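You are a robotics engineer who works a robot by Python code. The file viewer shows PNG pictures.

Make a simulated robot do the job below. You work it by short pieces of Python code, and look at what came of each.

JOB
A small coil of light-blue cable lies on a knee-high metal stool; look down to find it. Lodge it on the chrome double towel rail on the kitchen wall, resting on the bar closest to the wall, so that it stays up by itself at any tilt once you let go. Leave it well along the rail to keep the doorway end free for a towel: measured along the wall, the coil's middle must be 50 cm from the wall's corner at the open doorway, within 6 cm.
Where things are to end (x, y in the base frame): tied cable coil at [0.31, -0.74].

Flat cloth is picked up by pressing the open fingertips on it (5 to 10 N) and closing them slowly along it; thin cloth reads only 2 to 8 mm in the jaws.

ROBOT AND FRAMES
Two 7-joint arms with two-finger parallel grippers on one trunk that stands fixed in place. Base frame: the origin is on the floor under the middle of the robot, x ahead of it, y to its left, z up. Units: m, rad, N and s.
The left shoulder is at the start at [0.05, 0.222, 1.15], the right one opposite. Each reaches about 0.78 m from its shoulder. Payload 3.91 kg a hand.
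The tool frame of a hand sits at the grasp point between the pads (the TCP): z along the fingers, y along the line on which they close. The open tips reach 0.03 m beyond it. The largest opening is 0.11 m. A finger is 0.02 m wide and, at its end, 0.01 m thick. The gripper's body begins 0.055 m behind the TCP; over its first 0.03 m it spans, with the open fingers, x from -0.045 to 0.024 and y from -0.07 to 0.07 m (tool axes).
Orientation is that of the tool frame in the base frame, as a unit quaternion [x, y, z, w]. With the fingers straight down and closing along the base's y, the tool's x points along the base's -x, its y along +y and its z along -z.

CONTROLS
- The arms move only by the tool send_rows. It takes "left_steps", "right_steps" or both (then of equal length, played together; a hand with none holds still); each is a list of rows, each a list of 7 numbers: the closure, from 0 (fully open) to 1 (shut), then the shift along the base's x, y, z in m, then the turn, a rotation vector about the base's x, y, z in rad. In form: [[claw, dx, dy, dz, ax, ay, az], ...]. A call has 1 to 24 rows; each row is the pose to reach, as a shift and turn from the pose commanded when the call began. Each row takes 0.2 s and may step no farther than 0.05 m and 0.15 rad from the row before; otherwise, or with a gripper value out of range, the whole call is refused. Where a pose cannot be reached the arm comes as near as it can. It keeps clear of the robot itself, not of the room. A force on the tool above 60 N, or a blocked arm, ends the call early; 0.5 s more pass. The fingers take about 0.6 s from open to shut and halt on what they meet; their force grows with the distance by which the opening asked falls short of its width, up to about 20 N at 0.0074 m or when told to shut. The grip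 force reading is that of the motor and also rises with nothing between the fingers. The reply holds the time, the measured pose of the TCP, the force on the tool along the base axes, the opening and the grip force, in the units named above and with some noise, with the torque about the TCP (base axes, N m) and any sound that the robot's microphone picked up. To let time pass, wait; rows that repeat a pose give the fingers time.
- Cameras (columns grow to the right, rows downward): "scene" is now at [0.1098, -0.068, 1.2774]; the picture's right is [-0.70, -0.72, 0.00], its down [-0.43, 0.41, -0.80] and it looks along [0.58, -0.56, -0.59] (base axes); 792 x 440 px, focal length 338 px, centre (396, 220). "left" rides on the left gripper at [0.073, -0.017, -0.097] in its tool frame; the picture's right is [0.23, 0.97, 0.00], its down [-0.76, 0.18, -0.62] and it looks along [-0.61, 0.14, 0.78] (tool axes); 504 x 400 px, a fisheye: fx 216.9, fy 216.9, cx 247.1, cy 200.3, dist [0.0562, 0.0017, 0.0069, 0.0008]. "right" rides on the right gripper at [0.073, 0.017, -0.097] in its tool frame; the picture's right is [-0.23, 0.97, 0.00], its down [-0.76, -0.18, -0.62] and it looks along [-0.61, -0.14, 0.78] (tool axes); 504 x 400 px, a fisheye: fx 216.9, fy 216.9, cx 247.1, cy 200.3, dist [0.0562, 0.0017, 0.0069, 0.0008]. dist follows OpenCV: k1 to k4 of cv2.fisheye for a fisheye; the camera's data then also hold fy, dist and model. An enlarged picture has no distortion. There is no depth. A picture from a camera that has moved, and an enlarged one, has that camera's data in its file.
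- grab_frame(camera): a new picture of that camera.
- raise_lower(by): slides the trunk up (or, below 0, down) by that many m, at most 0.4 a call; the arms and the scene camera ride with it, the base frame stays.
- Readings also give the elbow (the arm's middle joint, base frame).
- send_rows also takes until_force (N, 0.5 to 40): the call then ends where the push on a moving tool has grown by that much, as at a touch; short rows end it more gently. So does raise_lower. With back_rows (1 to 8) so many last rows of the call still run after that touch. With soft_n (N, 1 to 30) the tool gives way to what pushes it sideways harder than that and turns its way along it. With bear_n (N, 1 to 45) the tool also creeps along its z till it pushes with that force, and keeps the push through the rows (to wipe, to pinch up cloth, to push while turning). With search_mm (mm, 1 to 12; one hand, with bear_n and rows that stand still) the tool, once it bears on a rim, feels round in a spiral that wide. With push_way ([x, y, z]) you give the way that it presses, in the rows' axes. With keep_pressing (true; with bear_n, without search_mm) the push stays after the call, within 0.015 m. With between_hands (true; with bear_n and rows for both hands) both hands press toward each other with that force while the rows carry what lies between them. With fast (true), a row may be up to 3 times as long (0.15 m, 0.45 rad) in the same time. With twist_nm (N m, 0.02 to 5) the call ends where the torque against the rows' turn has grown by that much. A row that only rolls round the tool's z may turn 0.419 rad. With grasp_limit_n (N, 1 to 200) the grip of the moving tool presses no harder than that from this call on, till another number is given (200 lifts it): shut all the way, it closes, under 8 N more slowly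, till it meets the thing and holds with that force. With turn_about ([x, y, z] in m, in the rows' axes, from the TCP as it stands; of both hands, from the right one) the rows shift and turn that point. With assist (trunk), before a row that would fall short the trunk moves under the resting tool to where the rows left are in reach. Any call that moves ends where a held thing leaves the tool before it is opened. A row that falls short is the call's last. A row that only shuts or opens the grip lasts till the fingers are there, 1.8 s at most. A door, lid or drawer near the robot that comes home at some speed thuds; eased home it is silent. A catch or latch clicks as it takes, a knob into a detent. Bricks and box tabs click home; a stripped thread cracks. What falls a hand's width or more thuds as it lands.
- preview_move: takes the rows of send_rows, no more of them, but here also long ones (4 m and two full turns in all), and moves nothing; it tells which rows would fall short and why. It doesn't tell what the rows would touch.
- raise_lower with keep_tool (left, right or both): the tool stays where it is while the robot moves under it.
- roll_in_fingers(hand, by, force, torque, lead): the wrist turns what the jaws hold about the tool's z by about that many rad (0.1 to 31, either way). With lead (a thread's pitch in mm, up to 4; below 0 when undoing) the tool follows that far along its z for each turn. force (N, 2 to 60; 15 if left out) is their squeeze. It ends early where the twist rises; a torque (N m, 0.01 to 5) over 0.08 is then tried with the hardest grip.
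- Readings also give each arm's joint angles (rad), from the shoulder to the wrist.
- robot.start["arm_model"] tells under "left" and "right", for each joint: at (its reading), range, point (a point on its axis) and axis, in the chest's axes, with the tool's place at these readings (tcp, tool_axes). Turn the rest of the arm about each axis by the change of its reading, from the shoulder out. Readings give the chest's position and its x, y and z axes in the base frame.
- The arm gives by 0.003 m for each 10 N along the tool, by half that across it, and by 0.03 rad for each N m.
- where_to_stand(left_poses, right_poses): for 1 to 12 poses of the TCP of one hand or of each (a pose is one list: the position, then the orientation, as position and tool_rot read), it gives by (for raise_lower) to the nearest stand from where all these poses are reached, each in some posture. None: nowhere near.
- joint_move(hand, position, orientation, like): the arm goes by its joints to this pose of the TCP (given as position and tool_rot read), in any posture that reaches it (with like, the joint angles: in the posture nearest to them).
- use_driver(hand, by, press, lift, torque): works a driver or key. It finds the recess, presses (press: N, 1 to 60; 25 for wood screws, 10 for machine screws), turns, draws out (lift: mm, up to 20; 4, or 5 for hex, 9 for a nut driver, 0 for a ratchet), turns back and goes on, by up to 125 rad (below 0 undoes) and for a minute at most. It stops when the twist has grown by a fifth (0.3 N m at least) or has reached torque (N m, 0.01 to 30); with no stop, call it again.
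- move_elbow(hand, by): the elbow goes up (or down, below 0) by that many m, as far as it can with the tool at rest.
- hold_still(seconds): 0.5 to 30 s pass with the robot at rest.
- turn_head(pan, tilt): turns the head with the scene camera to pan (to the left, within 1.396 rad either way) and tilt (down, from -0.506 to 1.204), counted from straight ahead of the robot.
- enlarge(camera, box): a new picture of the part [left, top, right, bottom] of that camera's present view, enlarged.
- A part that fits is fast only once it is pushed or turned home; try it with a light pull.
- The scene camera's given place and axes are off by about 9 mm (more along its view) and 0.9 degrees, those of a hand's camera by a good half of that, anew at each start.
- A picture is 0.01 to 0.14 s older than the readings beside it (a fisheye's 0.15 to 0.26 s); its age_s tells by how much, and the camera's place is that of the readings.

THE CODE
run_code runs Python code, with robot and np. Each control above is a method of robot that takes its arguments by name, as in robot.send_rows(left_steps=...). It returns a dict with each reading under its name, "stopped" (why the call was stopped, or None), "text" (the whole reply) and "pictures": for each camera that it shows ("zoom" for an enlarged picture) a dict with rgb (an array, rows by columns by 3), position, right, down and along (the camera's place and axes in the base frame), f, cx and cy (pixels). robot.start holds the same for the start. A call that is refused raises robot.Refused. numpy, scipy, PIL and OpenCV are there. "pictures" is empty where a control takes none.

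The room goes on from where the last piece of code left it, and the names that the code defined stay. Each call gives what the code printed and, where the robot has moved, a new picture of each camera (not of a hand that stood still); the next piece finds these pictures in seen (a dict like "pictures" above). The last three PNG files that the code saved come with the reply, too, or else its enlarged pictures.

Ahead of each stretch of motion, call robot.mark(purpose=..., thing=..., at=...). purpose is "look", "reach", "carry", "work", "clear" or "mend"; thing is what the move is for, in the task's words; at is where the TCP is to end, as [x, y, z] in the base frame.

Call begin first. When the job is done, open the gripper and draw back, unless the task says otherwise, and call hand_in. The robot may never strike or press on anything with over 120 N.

Request:
begin()

```text
The code runs in /workdir/runs/start0.
time_s: 0.0
left_position: [0.3416, -0.019, 1.2935]
left_tool_rot: [-0.001, 1.0, -0.001, 0.0]
left_force: [0.3, -0.4, -0.3]
left_wrist_torque: [0.03, -0.01, 0.02]
left_gripper_width: 0.1097
left_grip_force: 0.1
left_joint angles: [2.288, 0.082, -1.36, 1.213, -0.93, 2.011, -1.78]
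left_elbow: [0.2695, 0.2249, 1.3492]
right_position: [0.3279, -0.4525, 1.3719]
right_tool_rot: [-0.002, 1.0, -0.002, 0.001]
right_force: [-0.4, -0.1, -0.1]
right_wrist_torque: [-0.03, -0.01, -0.05]
right_gripper_width: 0.1098
right_grip_force: 0.0
right_joint angles: [2.754, 0.047, 2.03, 0.881, 0.361, 2.011, 2.215]
right_elbow: [0.1712, -0.254, 1.4234]
trunk travel left (down, up): [-0.392, 0.091]
chest position: [0.0001, -0.0006, 1.1499]
chest axes: [[1.0, 0.0004, 0.0], [-0.0004, 1.0, 0.0], [0.0, 0.0, 1.0]]
head pan, tilt: [-0.773, 0.637]
at 0 s; pictures: scene, right, left
```

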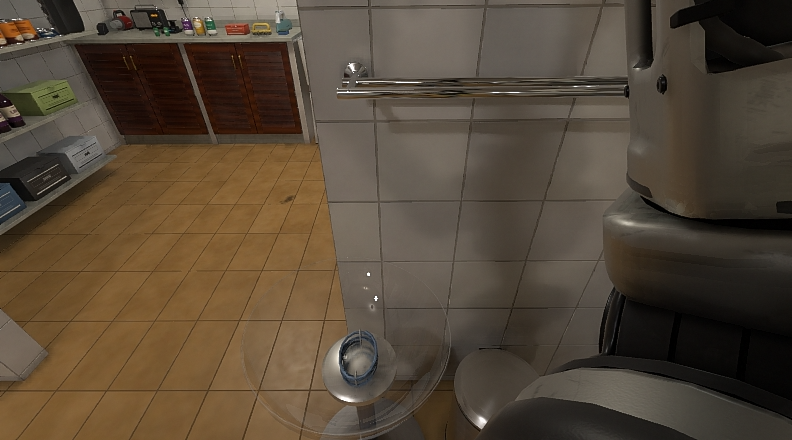

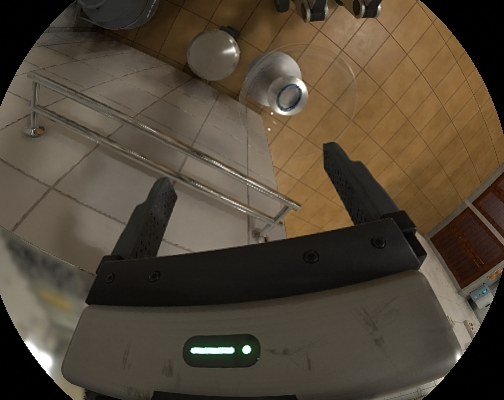

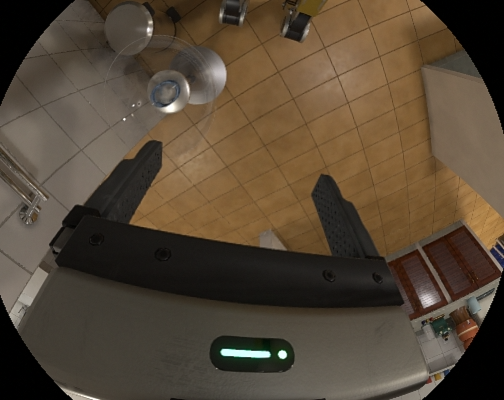

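```python
from PIL import Image
import cv2
S=robot.start
print(S.keys())
for k,p in S['pictures'].items():
    print(k,{a:b for a,b in p.items() if a!='rgb'})
print(S['arm_model'])
def sv(p,n): Image.fromarray(p['rgb']).save(n)
z1=robot.enlarge(camera='scene',box=[310,320,410,400])['pictures']['zoom']; sv(z1,'z1.png')
z2=robot.enlarge(camera='right',box=[255,65,325,125])['pictures']['zoom']; sv(z2,'z2.png')
z3=robot.enlarge(camera='left',box=[130,60,200,120])['pictures']['zoom']; sv(z3,'z3.png')
for p in (z1,z2,z3): print(p['rgb'].shape,{a:b for a,b in p.items() if a!='rgb'})
```

```text
dict_keys(['stopped', 'text', 'time_s', 'left_position', 'left_tool_rot', 'left_force', 'left_wrist_torque', 'left_gripper_width', 'left_grip_force', 'left_joint angles', 'left_elbow', 'right_position', 'right_tool_rot', 'right_force', 'right_wrist_torque', 'right_gripper_width', 'right_grip_force', 'right_joint angles', 'right_elbow', 'trunk travel left (down, up)', 'chest position', 'chest axes', 'head pan, tilt', 'pictures', 'arm_model'])
scene {'position': array([ 0.1098, -0.068 ,  1.2774]), 'right': array([-0.6979, -0.7162,  0.    ]), 'down': array([-0.4256,  0.4147, -0.8043]), 'along': array([ 0.576 , -0.5613, -0.5942]), 'f': 338.3, 'cx': 396.0, 'cy': 220.0, 'age_s': 0.043}
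right {'position': array([ 0.2546, -0.4351,  1.4672]), 'right': array([ 0.2252,  0.9743, -0.0035]), 'down': array([ 0.7611, -0.1738,  0.625 ]), 'along': array([ 0.6084, -0.1434, -0.7806]), 'f': 216.9, 'cx': 247.1, 'cy': 200.3, 'fy': 216.9, 'dist': array([0.0562, 0.0017, 0.0069, 0.0008]), 'model': 'fisheye', 'age_s': 0.243}
left {'position': array([ 0.2683, -0.0346,  1.3902]), 'right': array([-2.294e-01,  9.733e-01, -8.000e-04]), 'down': array([0.7609, 0.1798, 0.6234]), 'along': array([ 0.6069,  0.1424, -0.7819]), 'f': 216.9, 'cx': 247.1, 'cy': 200.3, 'fy': 216.9, 'dist': array([0.0562, 0.0017, 0.0069, 0.0008]), 'model': 'fisheye', 'age_s': 0.232}
{'left': {'at': [2.28865, 0.08168, -1.35961, 1.21335, -0.93044, 2.00992, -1.78024], 'range': [[-1.15192, 2.96706], [-0.40143, 2.56563], [-2.56563, 2.56563], [0.03491, 2.51327], [-2.86234, 2.86234], [-2.00713, 2.00713], [-3.00197, 3.00197]], 'point': [[0.05, 0.1578, 0.0], [0.05, 0.2222, 0.0], [0.117, 0.2295, 0.0585], [0.2719, 0.227, 0.1993], [0.304, 0.1539, 0.2494], [0.3411, -0.0193, 0.3329], [0.3411, -0.0194, 0.2779]], 'axis': [[0.0, -1.0, 0.0], [-0.6578, 0.0, 0.7532], [-0.7507, -0.0816, -0.6556], [0.656, -0.2089, -0.7252], [-0.1897, 0.8844, -0.4264], [0.9777, 0.2099, 0.0002], [-0.0005, 0.0013, 1.0]], 'slides': [False, False, False, False, False, False, False], 'tcp': [0.3412, -0.0196, 0.1429], 'tool_axes': [[-1.0, -0.002, -0.0005], [-0.002, 1.0, -0.0013], [0.0005, -0.0013, -1.0]]}, 'right': {'at': [2.75483, 0.048, 2.02912, 0.88087, 0.36059, 2.00992, 2.215], 'range': [[-1.15192, 2.96706], [-0.40143, 2.56563], [-2.56563, 2.56563], [0.03491, 2.51327], [-2.86234, 2.86234], [-2.00713, 2.00713], [-3.00197, 3.00197]], 'point': [[0.05, -0.1578, 0.0], [0.05, -0.2222, 0.0], [0.0836, -0.2265, 0.0826], [0.17, -0.2544, 0.2712], [0.2209, -0.3102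, 0.3276], [0.3273, -0.4515, 0.4117], [0.3275, -0.4517, 0.3567]], 'axis': [[0.0, -1.0, 0.0], [0.9261, 0.0, -0.3772], [0.3768, -0.0479, 0.9251], [0.8385, 0.442, -0.3186], [0.5434, -0.7213, 0.4294], [0.7987, 0.6017, 0.0], [0.0028, -0.0037, -1.0]], 'slides': [False, False, False, False, False, False, False], 'tcp': [0.3279, -0.4522, 0.2217], 'tool_axes': [[-1.0, -0.0015, -0.0028], [-0.0015, 1.0, -0.0037], [0.0028, -0.0037, -1.0]]}}
(440, 792, 3) {'position': array([ 0.1098, -0.068 ,  1.2774]), 'right': array([-0.6979, -0.7162,  0.    ]), 'down': array([-0.4256,  0.4147, -0.8043]), 'along': array([ 0.576 , -0.5613, -0.5942]), 'f': 1860.8, 'cx': 594.0, 'cy': -550.0, 'age_s': 0.043}
(504, 504, 3) {'position': array([ 0.2546, -0.4351,  1.4672]), 'right': array([ 0.2252,  0.9743, -0.0035]), 'down': array([ 0.7611, -0.1738,  0.625 ]), 'along': array([ 0.6084, -0.1434, -0.7806]), 'f': 1317.7, 'cx': -49.7, 'cy': 969.2, 'age_s': 0.243}
(504, 504, 3) {'position': array([ 0.2683, -0.0346,  1.3902]), 'right': array([-2.294e-01,  9.733e-01, -8.000e-04]), 'down': array([0.7609, 0.1798, 0.6234]), 'along': array([ 0.6069,  0.1424, -0.7819]), 'f': 1134.2, 'cx': 763.4, 'cy': 930.7, 'age_s': 0.232}
at 0 s; pictures: z1.png, z2.png, z3.png
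```

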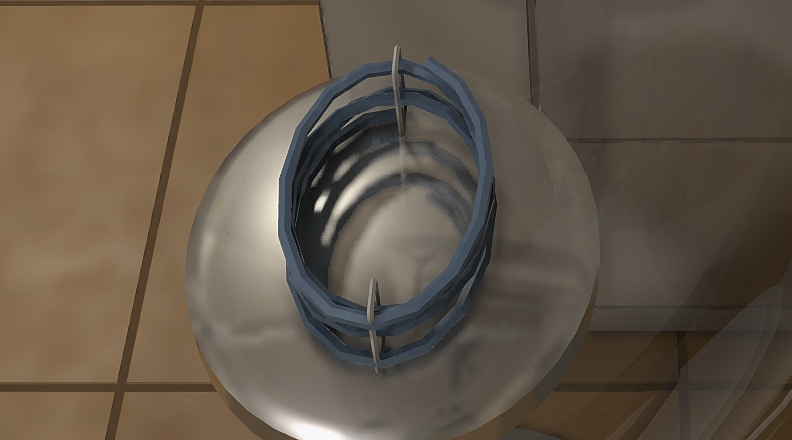

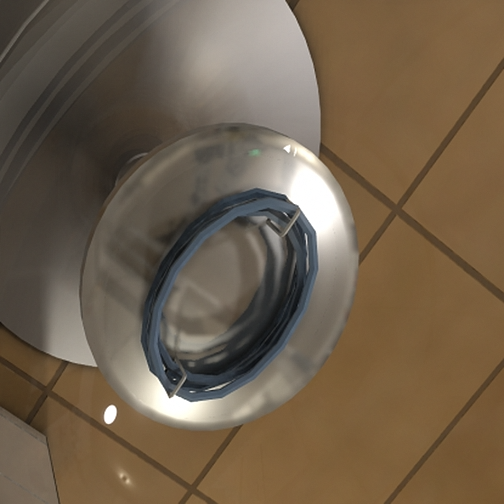

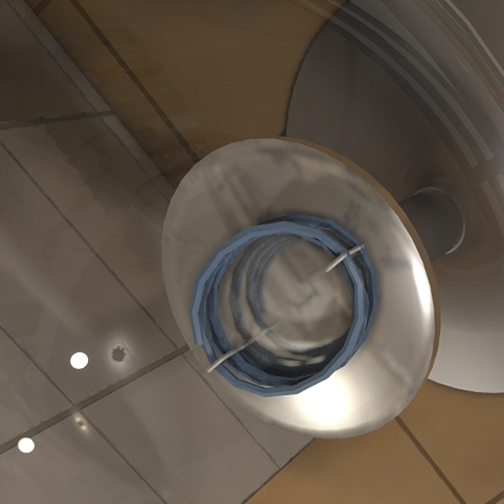

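```python
def ray(p,u,v):
    if p.get('model')=='fisheye':
        K=np.array([[p['f'],0,p['cx']],[0,p['fy'],p['cy']],[0,0,1]])
        x,y=cv2.fisheye.undistortPoints(np.array([[[u,v]]],float),K,np.array(p['dist'],float))[0,0]
    else:
        x=(u-p['cx'])/p['f'];y=(v-p['cy'])/p['f']
    d=np.array(p['right'])*x+np.array(p['down'])*y+np.array(p['along'])
    return np.array(p['position']),d/np.linalg.norm(d)
def tri(*rs):
    A=np.zeros((3,3));b=np.zeros(3)
    for o,d in rs:
        M=np.eye(3)-np.outer(d,d);A+=M;b+=M@o
    X=np.linalg.solve(A,b)
    return X.round(4),[round(float(np.linalg.norm(np.cross(X-o,d))),4) for o,d in rs]
def proj(p,X):
    q=np.array(X)-p['position'];c=np.array([q@p['right'],q@p['down'],q@p['along']])
    if p.get('model')=='fisheye':
        r=np.hypot(c[0],c[1]);t=np.arctan2(r,c[2]);k=p['dist']
        td=t*(1+k[0]*t**2+k[1]*t**4+k[2]*t**6+k[3]*t**8)
        return np.array([p['cx']+p['f']*td*c[0]/r,p['cy']+p['fy']*td*c[1]/r])
    return np.array([p['cx']+p['f']*c[0]/c[2],p['cy']+p['f']*c[1]/c[2]])
def onz(r,z):
    o,d=r;return (o+d*(z-o[2])/d[2]).round(4)
print('far tie',tri(ray(z1,397,65),ray(z2,178,384),ray(z3,220,361)))
print('near tie',tri(ray(z1,371,305),ray(z2,291,222),ray(z3,339,261)))
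r1=robot.enlarge(camera='scene',box=[290,45,410,125])['pictures']['zoom']; sv(r1,'z1.png')
r2=robot.enlarge(camera='right',box=[230,175,310,255])['pictures']['zoom']; sv(r2,'z2.png')
r3=robot.enlarge(camera='left',box=[0,165,70,235])['pictures']['zoom']; sv(r3,'z3.png')
```

```text
far tie (array([ 0.5173, -0.3469,  0.5798]), [0.0054, 0.0041, 0.0053])
near tie (array([ 0.4411, -0.271 ,  0.5795]), [0.005, 0.0035, 0.005])
at 0 s; pictures: z1.png, z2.png, z3.png
```

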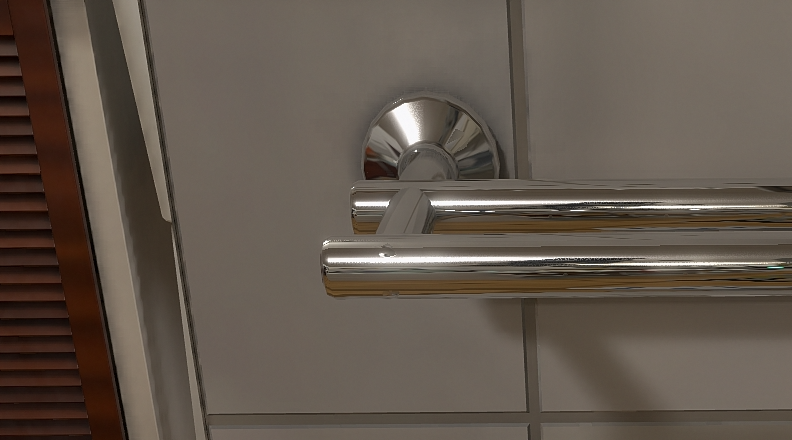

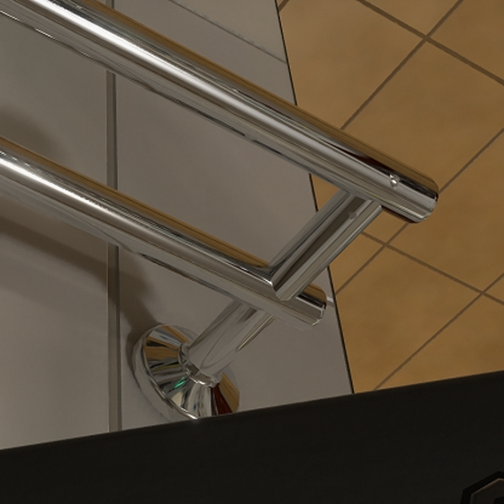

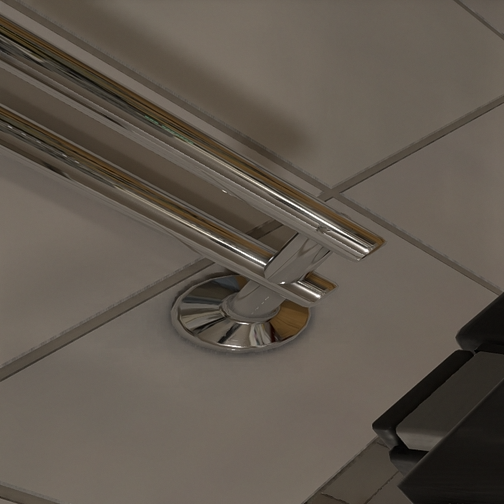

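```python
print('outer end',tri(ray(r1,324,268),ray(r2,429,206),ray(r3,369,250)))
print('inner end',tri(ray(r1,353,208),ray(r2,319,313),ray(r3,324,296)))
print('flange',tri(ray(r1,431,157),ray(r2,186,377),ray(r3,241,311)))
P0=S['pictures']
r4=robot.enlarge(camera='right',box=[10,60,100,150])['pictures']['zoom']; sv(r4,'z1.png')
r5=robot.enlarge(camera='right',box=[70,85,180,195])['pictures']['zoom']; sv(r5,'z2.png')
r6=robot.enlarge(camera='scene',box=[510,55,640,130])['pictures']['zoom']; sv(r6,'z3.png')
```

```text
outer end (array([ 0.5743, -0.3928,  1.1179]), [0.0036, 0.0013, 0.0027])
inner end (array([ 0.6196, -0.4369,  1.1177]), [0.0031, 0.0018, 0.0019])
flange (array([ 0.6446, -0.4912,  1.1186]), [0.0049, 0.0037, 0.0016])
at 0 s; pictures: z1.png, z2.png, z3.png
```

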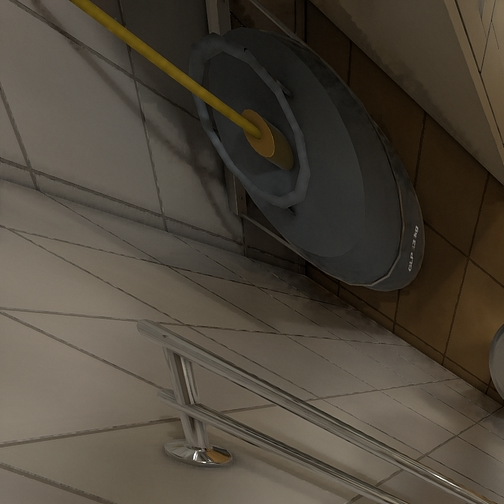

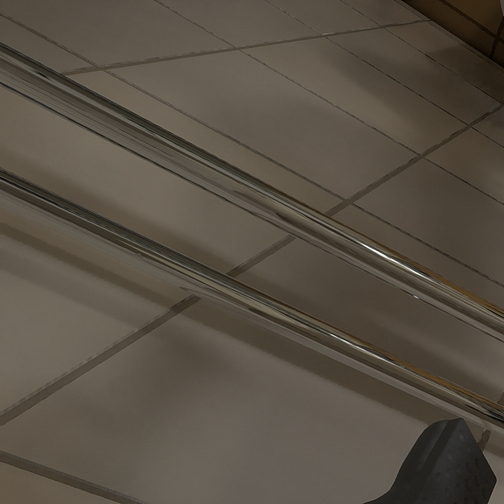

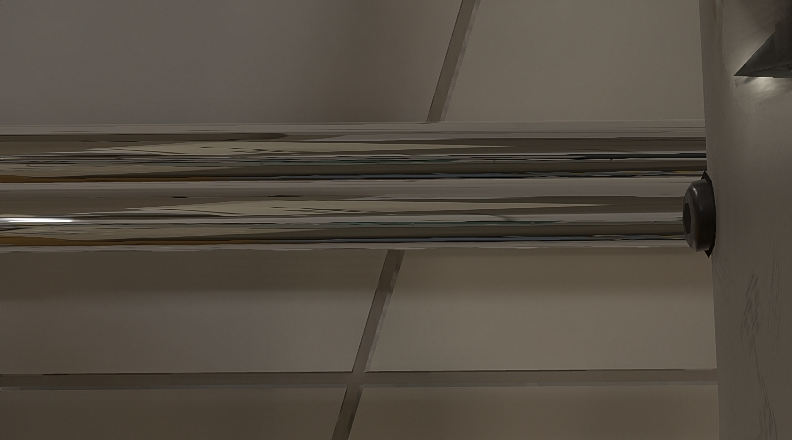

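```python
H=1.118
print('outer',onz(ray(r1,324,268),H),onz(ray(r1,790,263),H),onz(ray(r6,0,217),H),onz(ray(r6,670,213),H))
print('inner',onz(ray(r1,353,208),H),onz(ray(r1,790,205),H),onz(ray(r6,0,156),H),onz(ray(r6,670,150),H))
print('outer R',onz(ray(r2,429,206),H),onz(ray(r5,500,332),H),onz(ray(r5,0,65),H),onz(ray(r4,141,327),H))
print('inner R',onz(ray(r2,319,313),H),onz(ray(r5,500,418),H),onz(ray(r5,0,184),H),onz(ray(r4,163,396),H))
print(r1['f'])
# corner: vertical line, intersect in plan
def tri2(*rs):
    A=np.zeros((2,2));b=np.zeros(2)
    for o,d in rs:
        d=d[:2]/np.linalg.norm(d[:2]);M=np.eye(2)-np.outer(d,d);A+=M;b+=M@o[:2]
    return np.linalg.solve(A,b)
print('corner',tri2(ray(r1,207,412),ray(r1,143,10),ray(r2,353,390),ray(r2,275,5)))
for uv in [(287,200),(485,170),(397,65),(371,318),(300,140),(480,120),(290,250),(470,260),(330,305),(420,305),(330,90)]:
    print(uv,onz(ray(z1,*uv),0.58))
print()
for uv in [(150,320),(155,365),(178,392),(215,390),(280,335),(310,270),(305,230),(265,200),(215,215),(175,265)]:
    print(uv,onz(ray(z2,*uv),0.58))
print('seat')
for uv in [(186,290),(600,270),(400,65)]: print(onz(ray(z1,*uv),0.55))
for uv in [(80,290),(358,250),(230,123),(205,430)]: print(onz(ray(z2,*uv),0.55))
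print('tie far bottom',tri(ray(z1,403,137),ray(z3,248,342)))
print('tie far top',tri(ray(z1,397,46),ray(z3,208,371),ray(z2,171,396)))
a=robot.enlarge(camera='scene',box=[230,245,500,440])['pictures']['zoom']; sv(a,'z1.png')
a=robot.enlarge(camera='right',box=[220,20,380,170])['pictures']['zoom']; sv(a,'z2.png')
a=robot.enlarge(camera='left',box=[90,20,240,170])['pictures']['zoom']; sv(a,'z3.png')
```

```text
outer [ 0.5743 -0.3884  1.118 ] [ 0.4829 -0.4893  1.118 ] [ 0.3886 -0.5927  1.118 ] [ 0.2604 -0.7298  1.118 ]
inner [ 0.6209 -0.434   1.118 ] [ 0.5259 -0.5367  1.118 ] [ 0.4225 -0.6493  1.118 ] [ 0.2832 -0.8021  1.118 ]
outer R [ 0.5731 -0.3938  1.118 ] [ 0.3842 -0.5905  1.118 ] [ 0.2108 -0.7594  1.118 ] [ 0.1353 -0.8371  1.118 ]
inner R [ 0.6173 -0.438   1.118 ] [ 0.4394 -0.6156  1.118 ] [ 0.2522 -0.8052  1.118 ] [ 0.1818 -0.8807  1.118 ]
1860.8
corner [ 0.72539775 -0.43142885]
(287, 200) [ 0.5044 -0.2776  0.58  ]
(485, 170) [ 0.4581 -0.3444  0.58  ]
(397, 65) [ 0.5227 -0.3505  0.58  ]
(371, 318) [ 0.4415 -0.2709  0.58  ]
(300, 140) [ 0.5228 -0.298   0.58  ]
(480, 120) [ 0.4771 -0.3585  0.58  ]
(290, 250) [ 0.486  -0.2654  0.58  ]
(470, 260) [ 0.4327 -0.314   0.58  ]
(330, 305) [ 0.4567 -0.2628  0.58  ]
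(420, 305) [ 0.4323 -0.2878  0.58  ]
(330, 90) [ 0.5332 -0.3219  0.58  ]

(150, 320) [ 0.4726 -0.3619  0.58  ]
(155, 365) [ 0.4992 -0.3623  0.58  ]
(178, 392) [ 0.5186 -0.3501  0.58  ]
(215, 390) [ 0.5227 -0.327   0.58  ]
(280, 335) [ 0.4992 -0.2842  0.58  ]
(310, 270) [ 0.4666 -0.2639  0.58  ]
(305, 230) [ 0.4443 -0.2656  0.58  ]
(265, 200) [ 0.4232 -0.2875  0.58  ]
(215, 215) [ 0.4244 -0.3169  0.58  ]
(175, 265) [ 0.4456 -0.3431  0.58  ]
seat
[ 0.5178 -0.2329  0.55  ]
[ 0.4059 -0.36    0.55  ]
[ 0.5395 -0.3637  0.55  ]
[ 0.4527 -0.4001  0.55  ]
[ 0.4692 -0.2285  0.55  ]
[ 0.3845 -0.2994  0.55  ]
[ 0.5557 -0.3325  0.55  ]
tie far bottom (array([ 0.5077, -0.3359,  0.5539]), [0.0036, 0.0036])
tie far top (array([ 0.5232, -0.3526,  0.5831]), [0.0048, 0.0043, 0.0046])
at 0 s; pictures: z1.png, z2.png, z3.png
```

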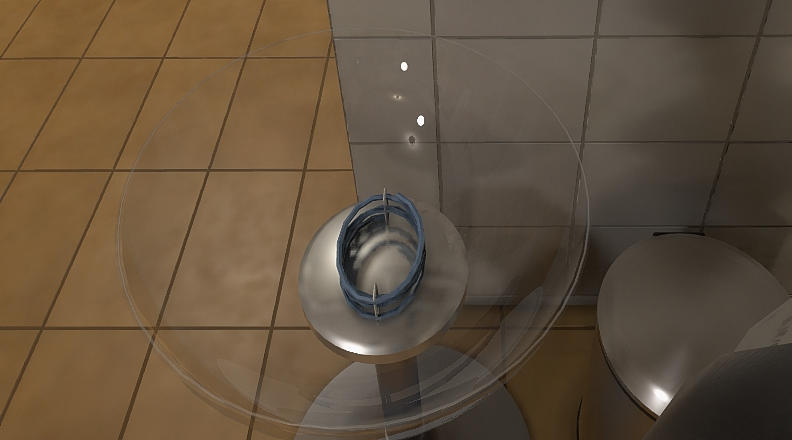

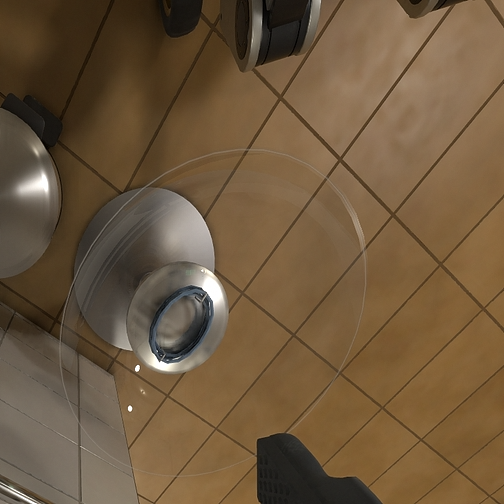

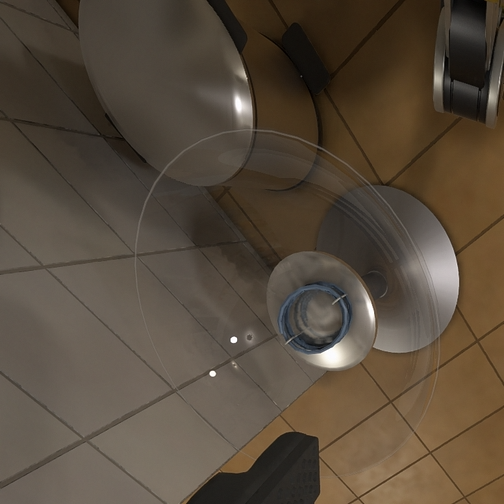

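```python
sa=robot.enlarge(camera='scene',box=[230,245,500,440])['pictures']['zoom']
sb=robot.enlarge(camera='right',box=[230,35,370,165])['pictures']['zoom']
sc=robot.enlarge(camera='left',box=[95,25,230,165])['pictures']['zoom']
def enh(p,n,s=2):
    im=cv2.resize(p['rgb'],None,fx=s,fy=s,interpolation=cv2.INTER_CUBIC)
    lab=cv2.cvtColor(im,cv2.COLOR_RGB2LAB);lab[...,0]=cv2.createCLAHE(3.0,(6,6)).apply(lab[...,0])
    Image.fromarray(cv2.cvtColor(lab,cv2.COLOR_LAB2RGB)).save(n)
enh(sa,'z1.png');enh(sb,'z2.png');enh(sc,'z3.png')
```

```text
at 0 s; pictures: z1.png, z2.png, z3.png
```

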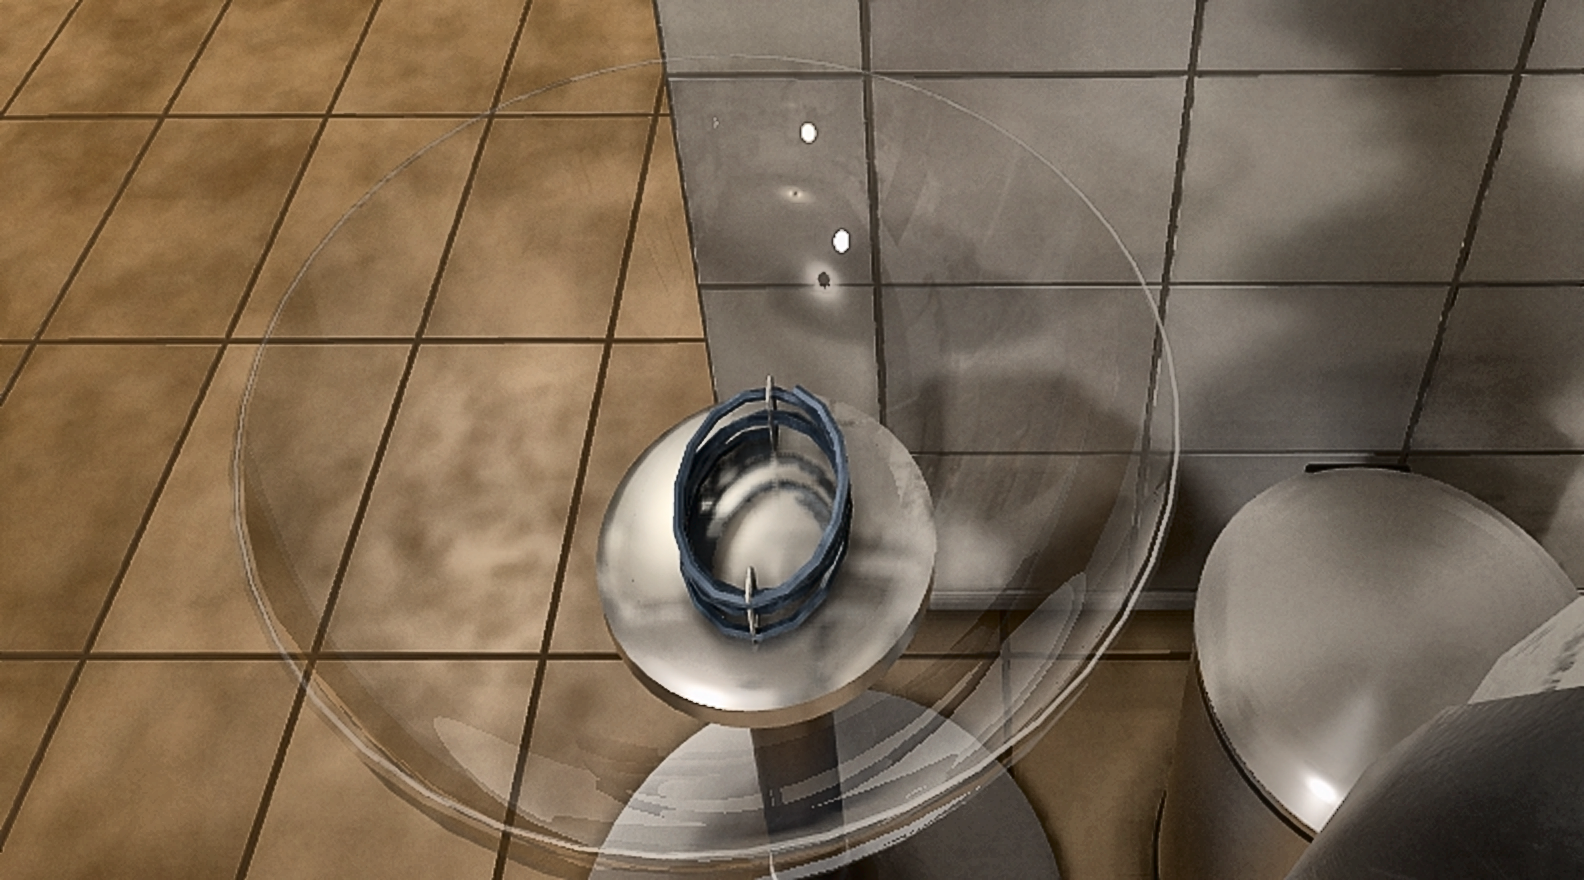

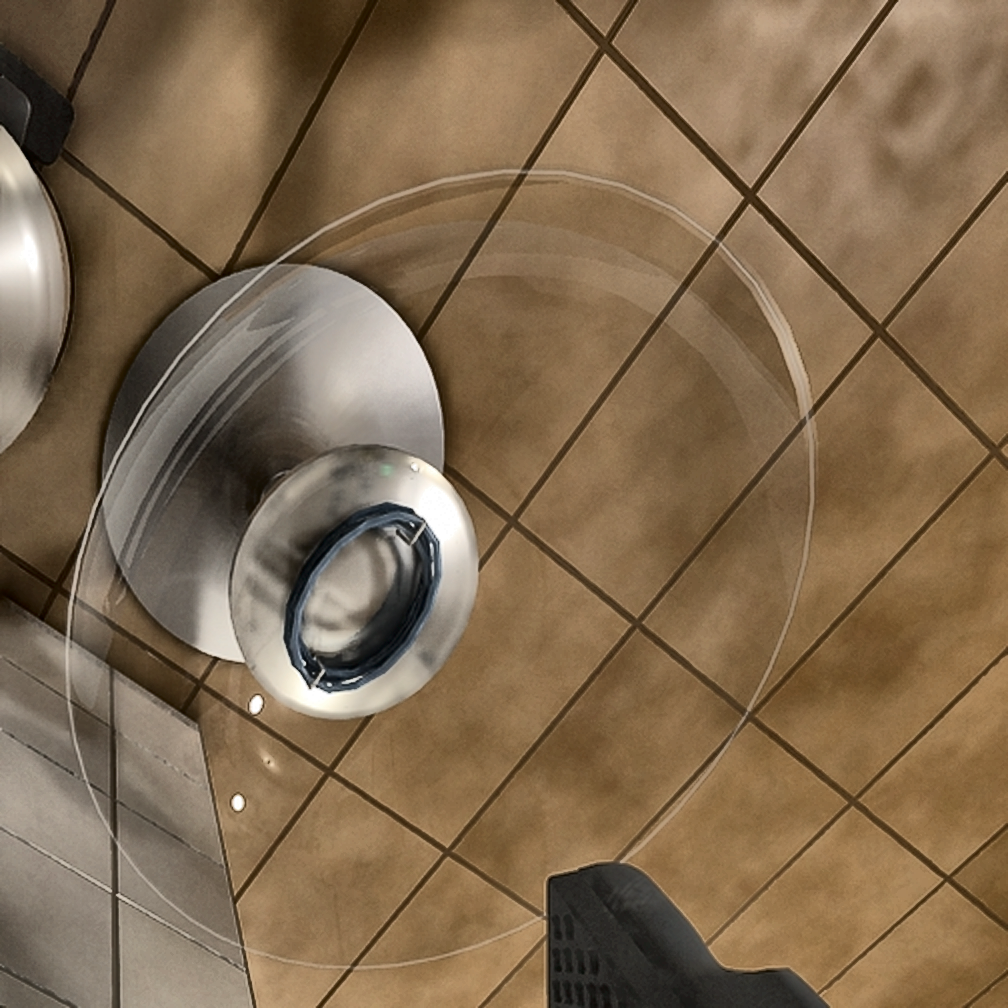

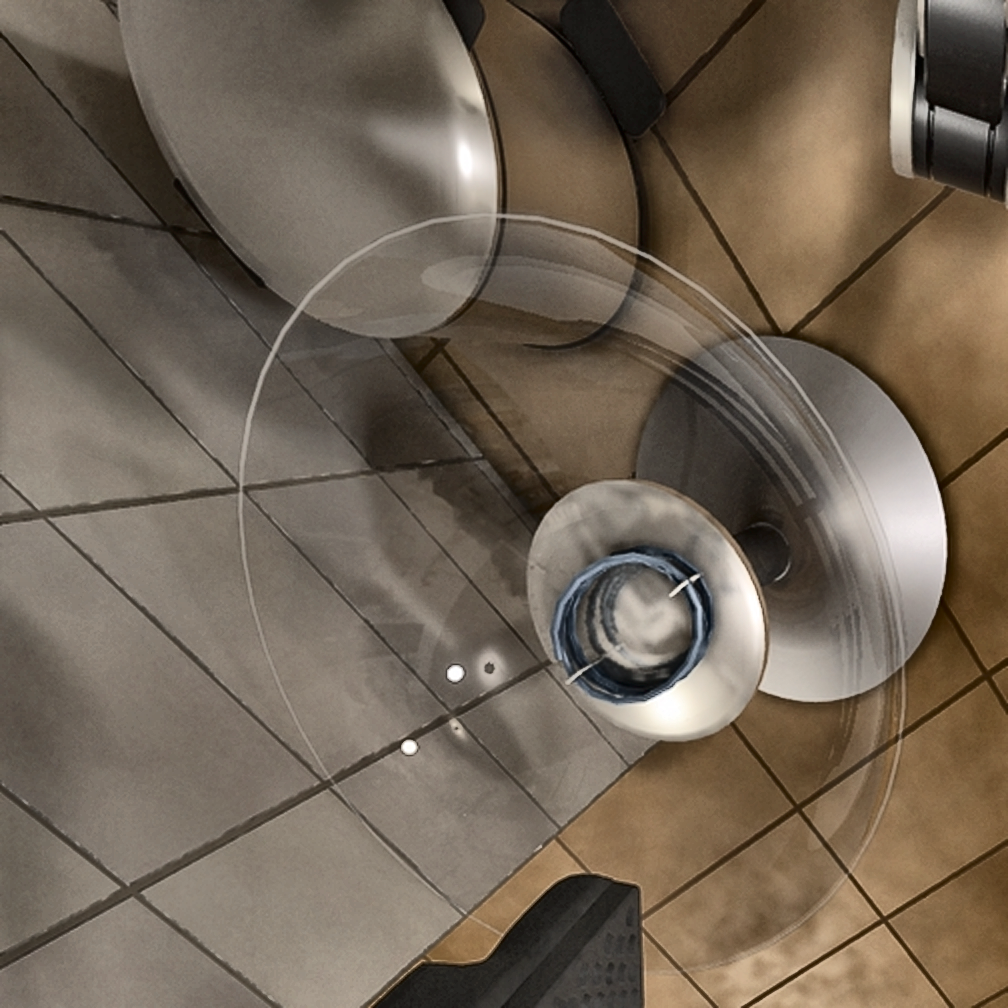

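```python
from scipy.optimize import least_squares
pa=[(720,55),(580,75),(490,112),(360,200),(270,330),(237,470),(250,590),(305,685),(400,775),(510,828),(680,860),(840,838),(1000,750),(1110,635),(1165,510),(1177,420),(1160,315),(1090,205),(980,120),(865,72)]
pb=[(530,172),(400,193),(270,268),(160,385),(100,495),(68,650),(85,780),(150,890),(245,948),(350,967),(480,944),(640,845),(750,712),(805,560),(808,420),(770,305),(718,240),(630,187)]
pc=[(495,215),(400,230),(300,305),(255,400),(240,500),(260,630),(330,785),(460,912),(680,972),(780,945),(850,875),(900,740),(880,560),(830,440),(740,325),(640,253)]
def rim(x,t):
    r=x[2]+x[3]*np.cos(2*t)+x[4]*np.sin(2*t)
    return np.stack([x[0]+r*np.cos(t),x[1]+r*np.sin(t),x[5]+x[6]*np.cos(t)+x[7]*np.sin(t)+x[8]*np.cos(2*t)+x[9]*np.sin(2*t)],1)
def projN(p,X):
    q=X-p['position'];z=q@p['along']
    return np.stack([p['cx']+p['f']*(q@p['right'])/z,p['cy']+p['f']*(q@p['down'])/z],1)
T=np.linspace(0,2*np.pi,3000)
def res(x):
    X=rim(x,T);o=[]
    for p,pts in((sa,pa),(sb,pb),(sc,pc)):
        U=projN(p,X)
        for u in pts:o.append(np.min(np.linalg.norm(U-np.array(u)/2,axis=1)))
    return o
f=least_squares(res,[0.47,-0.28,0.2,0,0,0.65,0,0,0,0],diff_step=None,x_scale=0.01)
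print(f.x.round(3),np.abs(f.fun).mean())
print(rim(f.x,np.radians(np.arange(0,360,30))).round(3))
rimx=f.x
# disc
da=[(598,570),(620,490),(690,415),(850,402),(910,455),(935,540),(915,620),(850,690),(760,713),(680,693),(620,640)]
db=[(230,590),(250,520),(300,462),(370,445),(440,470),(478,550),(465,630),(410,700),(340,718),(270,690)]
dc=[(528,580),(550,510),(620,480),(690,500),(745,565),(765,640),(745,715),(680,742),(600,720),(545,655)]
def res2(x):
    X=rim([x[0],x[1],x[2],0,0,x[3],0,0,0,0],T);o=[]
    for p,pts in((sa,da),(sb,db),(sc,dc)):
        U=projN(p,X)
        for u in pts:o.append(np.min(np.linalg.norm(U-np.array(u)/2,axis=1)))
    return o
f=least_squares(res2,[0.47,-0.31,0.085,0.55],x_scale=0.01);print(f.x,np.abs(f.fun).mean())
```

```text
[ 0.481 -0.306  0.213  0.002 -0.012  0.702 -0.013  0.04   0.004 -0.002] 2.508272861899471
[[ 0.697 -0.306  0.693]
 [ 0.658 -0.204  0.711]
 [ 0.583 -0.131  0.726]
 [ 0.481 -0.094  0.738]
 [ 0.37  -0.113  0.743]
 [ 0.287 -0.193  0.737]
 [ 0.266 -0.306  0.719]
 [ 0.305 -0.408  0.693]
 [ 0.38  -0.481  0.669]
 [ 0.481 -0.517  0.657]
 [ 0.593 -0.499  0.66 ]
 [ 0.676 -0.418  0.674]]
[ 0.47782752 -0.30987277  0.08787444  0.53670389] 2.7876186100961386
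at 0 s; pictures: none, as the robot has not moved
```

```python
from scipy.spatial.transform import Rotation as R
def ell(pts):
    pts=np.array(pts)[:,:2]
    def r(x):
        q=pts-x[:2];c,s=np.cos(x[4]),np.sin(x[4])
        return np.hypot((q@[c,s])/x[2],(q@[-s,c])/x[3])-1
    x=least_squares(r,[*pts.mean(0),0.055,0.04,-0.8]).x
    return x[:4].round(4),np.degrees(x[4]).round(1)
print(ell([onz(ray(z1,*uv),0.58) for uv in [(287,200),(485,170),(397,65),(371,318),(300,140),(480,120),(290,250),(470,260),(330,305),(420,305),(330,90)]]))
print(ell([onz(ray(z2,*uv),0.58) for uv in [(150,320),(155,365),(178,392),(215,390),(280,335),(310,270),(305,230),(265,200),(215,215),(175,265)]]))
print(ell([onz(ray(z3,*uv),0.58) for uv in [(196,300),(200,335),(220,366),(255,390),(295,388),(330,367),(360,320),(358,280),(335,245),(290,224),(245,235),(212,265)]]))
def ori(yaw,tilt):
    a=np.radians(yaw);t=np.radians(tilt);n=np.array([np.cos(a),np.sin(a),0])
    z=n*np.sin(t)+np.array([0,0,-1])*np.cos(t);y=np.array([-np.sin(a),np.cos(a),0])
    return R.from_matrix(np.stack([np.cross(y,z),y,z],1))
cp=np.array(S['right_position']);cr=R.from_quat(S['right_tool_rot'])
def ease(n,k=0.25):
    s=(np.arange(n)+0.5)/n;v=np.minimum(1,np.minimum(s,1-s)/k);return np.cumsum(v)/v.sum()
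def line(p,r,n,claw):
    rv=(r*cr.inv()).as_rotvec()
    return [[claw,*map(float,(np.array(p)-cp)*s),*map(float,rv*s)] for s in ease(n)]
Rg=ori(-45,20);zg=Rg.as_matrix()[:,2]
G=np.array([0.475,-0.306,0.587]);pre=G-zg*0.10
print(pre)
print(robot.where_to_stand(right_poses=[[*G,*Rg.as_quat()],[0.30,-0.725,1.16,*Rg.as_quat()],[0.30,-0.725,1.2,*Rg.as_quat()]])['text'])
rows=line(pre,Rg,20,0)
print(robot.preview_move(right_steps=rows+[line(G,Rg,2,0)[-1],line([0.42,-0.3,0.9],Rg,2,0)[-1],line([0.27,-0.52,1.2],Rg,2,0)[-1],line([0.3,-0.725,1.2],Rg,2,0)[-1]])['text'])
```

```text
(array([ 0.4815, -0.3117,  0.0576,  0.0416]), np.float64(-42.6))
(array([ 0.4722, -0.3138,  0.0587,  0.0407]), np.float64(-44.2))
(array([ 0.4771, -0.3031,  0.0584,  0.0418]), np.float64(-45.4))
[ 0.45081552 -0.28181552  0.68096926]
by: 0.0
right hand would fall short: row 8, 9, 10, 11, 12, 13, 14, 15, 16, 17, 18, 19, 20, 21, 22, 23, 24 (row 8: the arm would meet the robot's body; short by 0.004 m and 0.0 rad; another posture of the arm reaches the last pose; with assist the robot looks for a place from which the rows are in reach)
at 0 s; pictures: scene
```

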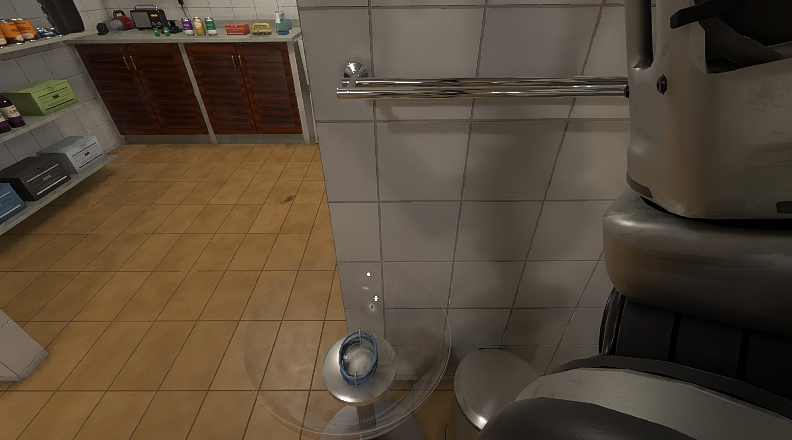

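```python
M=S['arm_model']['right'];lo,hi=np.array(M['range']).T
def fk(q,chest=np.array([0,0,1.15])):
    Rm=np.eye(3);t=np.zeros(3);pts=[]
    for i in range(7):
        p=np.array(M['point'][i]);pts.append(Rm@p+t+chest)
        Ri=R.from_rotvec(np.array(M['axis'][i])*(q[i]-M['at'][i])).as_matrix()
        t=t+Rm@(p-Ri@p);Rm=Rm@Ri
    return Rm@M['tcp']+t+chest,R.from_matrix(Rm@np.array(M['tool_axes']).T),np.array(pts)
def ik(p,r,q0,w=0.002):
    def e(q):
        a,b,_=fk(q);return np.r_[a-p,0.3*(b*r.inv()).as_rotvec(),w*(q-q0)]
    s=least_squares(e,np.clip(q0,lo+1e-3,hi-1e-3),bounds=(lo,hi));return s.x,np.linalg.norm(s.fun[:6])
rng=np.random.default_rng(0)
for name,p in (('pre',pre),('G',G),('place',np.array([0.3,-0.725,1.19]))):
    print(name);out=[]
    for i in range(25):
        q,e=ik(p,Rg,rng.uniform(lo,hi))
        if e<2e-3: out.append(q)
    for q in sorted(out,key=lambda q:q[2]): print(q.round(2),fk(q)[2][3].round(2))
```

```text
pre
[ 1.48  0.49 -2.57  1.48  1.02 -0.7   2.28] [ 0.32 -0.35  1.11]
[ 1.48  0.49 -2.57  1.48  1.02 -0.7   2.28] [ 0.32 -0.35  1.11]
[ 1.15  0.72 -1.97  1.48 -2.32  0.99 -1.16] [ 0.26 -0.4   1.05]
[ 0.94  0.76 -1.65  1.48 -2.43  1.11 -1.29] [ 0.23 -0.41  1.01]
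[ 0.6   0.71 -1.14  1.48 -2.62  1.26 -1.52] [ 0.19 -0.4   0.96]
[ 0.51  0.67 -0.98  1.48  0.45 -1.3   1.54] [ 0.18 -0.39  0.94]
[ 0.16 -0.03  0.07  1.48 -0.27 -1.38  0.73] [ 0.12 -0.22  0.86]
[ 0.18 -0.15  0.21  1.48 -0.38 -1.34  0.61] [ 0.12 -0.18  0.86]
[ 0.28 -0.4   0.55  1.48  2.54  1.2  -2.8 ] [ 0.14 -0.12  0.89]
G
[ 1.1   0.4  -2.38  0.93 -2.    0.56 -1.19] [ 0.29 -0.33  1.01]
[ 1.09  0.41 -2.35  0.93  1.13 -0.57  1.94] [ 0.29 -0.33  1.01]
[ 1.05  0.45 -2.22  0.93  1.06 -0.62  1.9 ] [ 0.28 -0.34  1.  ]
[ 1.05  0.45 -2.21  0.93  1.05 -0.63  1.89] [ 0.28 -0.34  1.  ]
[ 1.    0.48 -2.08  0.93 -2.16  0.67 -1.3 ] [ 0.27 -0.34  0.99]
[ 0.94  0.5  -1.95  0.93  0.91 -0.72  1.79] [ 0.26 -0.35  0.99]
[ 0.61  0.5  -1.17  0.93  0.52 -0.92  1.48] [ 0.21 -0.35  0.93]
[ 0.59  0.49 -1.14  0.93  0.5  -0.93  1.47] [ 0.21 -0.35  0.93]
[ 0.56  0.48 -1.06  0.93 -2.68  0.94 -1.71] [ 0.2  -0.34  0.92]
[ 0.51  0.45 -0.94  0.93  0.39 -0.96  1.37] [ 0.2  -0.34  0.92]
[ 0.46  0.41 -0.77  0.93  0.3  -0.99  1.29] [ 0.19 -0.33  0.91]
[ 0.4   0.35 -0.6   0.93  0.19 -1.01  1.2 ] [ 0.18 -0.31  0.9 ]
[ 0.34 -0.06  0.28  0.93  2.76  0.97 -2.45] [ 0.17 -0.21  0.88]
[ 0.49 -0.29  0.88  0.93 -0.76 -0.81  0.38] [ 0.2  -0.15  0.9 ]
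[ 1.06 -0.29  2.26  0.93 -1.58 -0.28 -0.04] [ 0.3  -0.15  1.  ]
place
[-0.57  2.57 -1.34  0.88  0.62  1.29  2.55] [ 0.18 -0.4   1.35]
[-0.56  2.57 -1.33  0.89  0.61  1.28  2.55] [ 0.18 -0.4   1.35]
[ 1.9   1.4  -0.92  0.89  0.86 -1.97  0.  ] [ 0.11 -0.51  1.18]
[ 0.1   2.07 -0.21  0.89  2.   -1.46  0.08] [ 0.05 -0.48  1.29]
[ 0.01  1.8   0.48  0.89  1.4  -1.74  0.11] [ 0.07 -0.51  1.23]
[-0.05  1.78  0.57  0.89  1.36 -1.77  0.11] [ 0.07 -0.51  1.22]
[-0.05  1.78  0.58  0.89  1.35 -1.77  0.11] [ 0.07 -0.51  1.22]
[ 1.7   0.85  0.6   0.89 -0.72 -2.01 -0.63] [ 0.23 -0.45  1.19]
[ 1.74  0.81  0.66  0.89 -0.83 -1.98 -0.66] [ 0.24 -0.45  1.2 ]
[1.78 0.77 0.74 0.89 2.19 1.94 2.44] [ 0.25 -0.44  1.21]
[ 1.82  0.75  0.79  0.89 -1.04 -1.9  -0.72] [ 0.25 -0.43  1.21]
[-0.21  1.75  0.85  0.89  1.25 -1.82  0.09] [ 0.08 -0.51  1.21]
[-0.26  1.74  0.91  0.89  1.23 -1.83  0.09] [ 0.08 -0.51  1.21]
[-0.28  1.74  0.95  0.89  1.21 -1.83  0.09] [ 0.08 -0.51  1.21]
[2.03 0.63 1.1  0.89 1.65 1.7  2.35] [ 0.25 -0.41  1.26]
[2.25 0.56 1.39 0.89 1.24 1.51 2.38] [ 0.23 -0.4   1.3 ]
[ 2.73  0.62  2.02  0.89 -2.86 -1.22 -0.46] [ 0.15 -0.41  1.36]
[ 2.88  0.69  2.22  0.89 -0.07  1.2   2.84] [ 0.12 -0.42  1.36]
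at 0 s; pictures: none, as the robot has not moved
```

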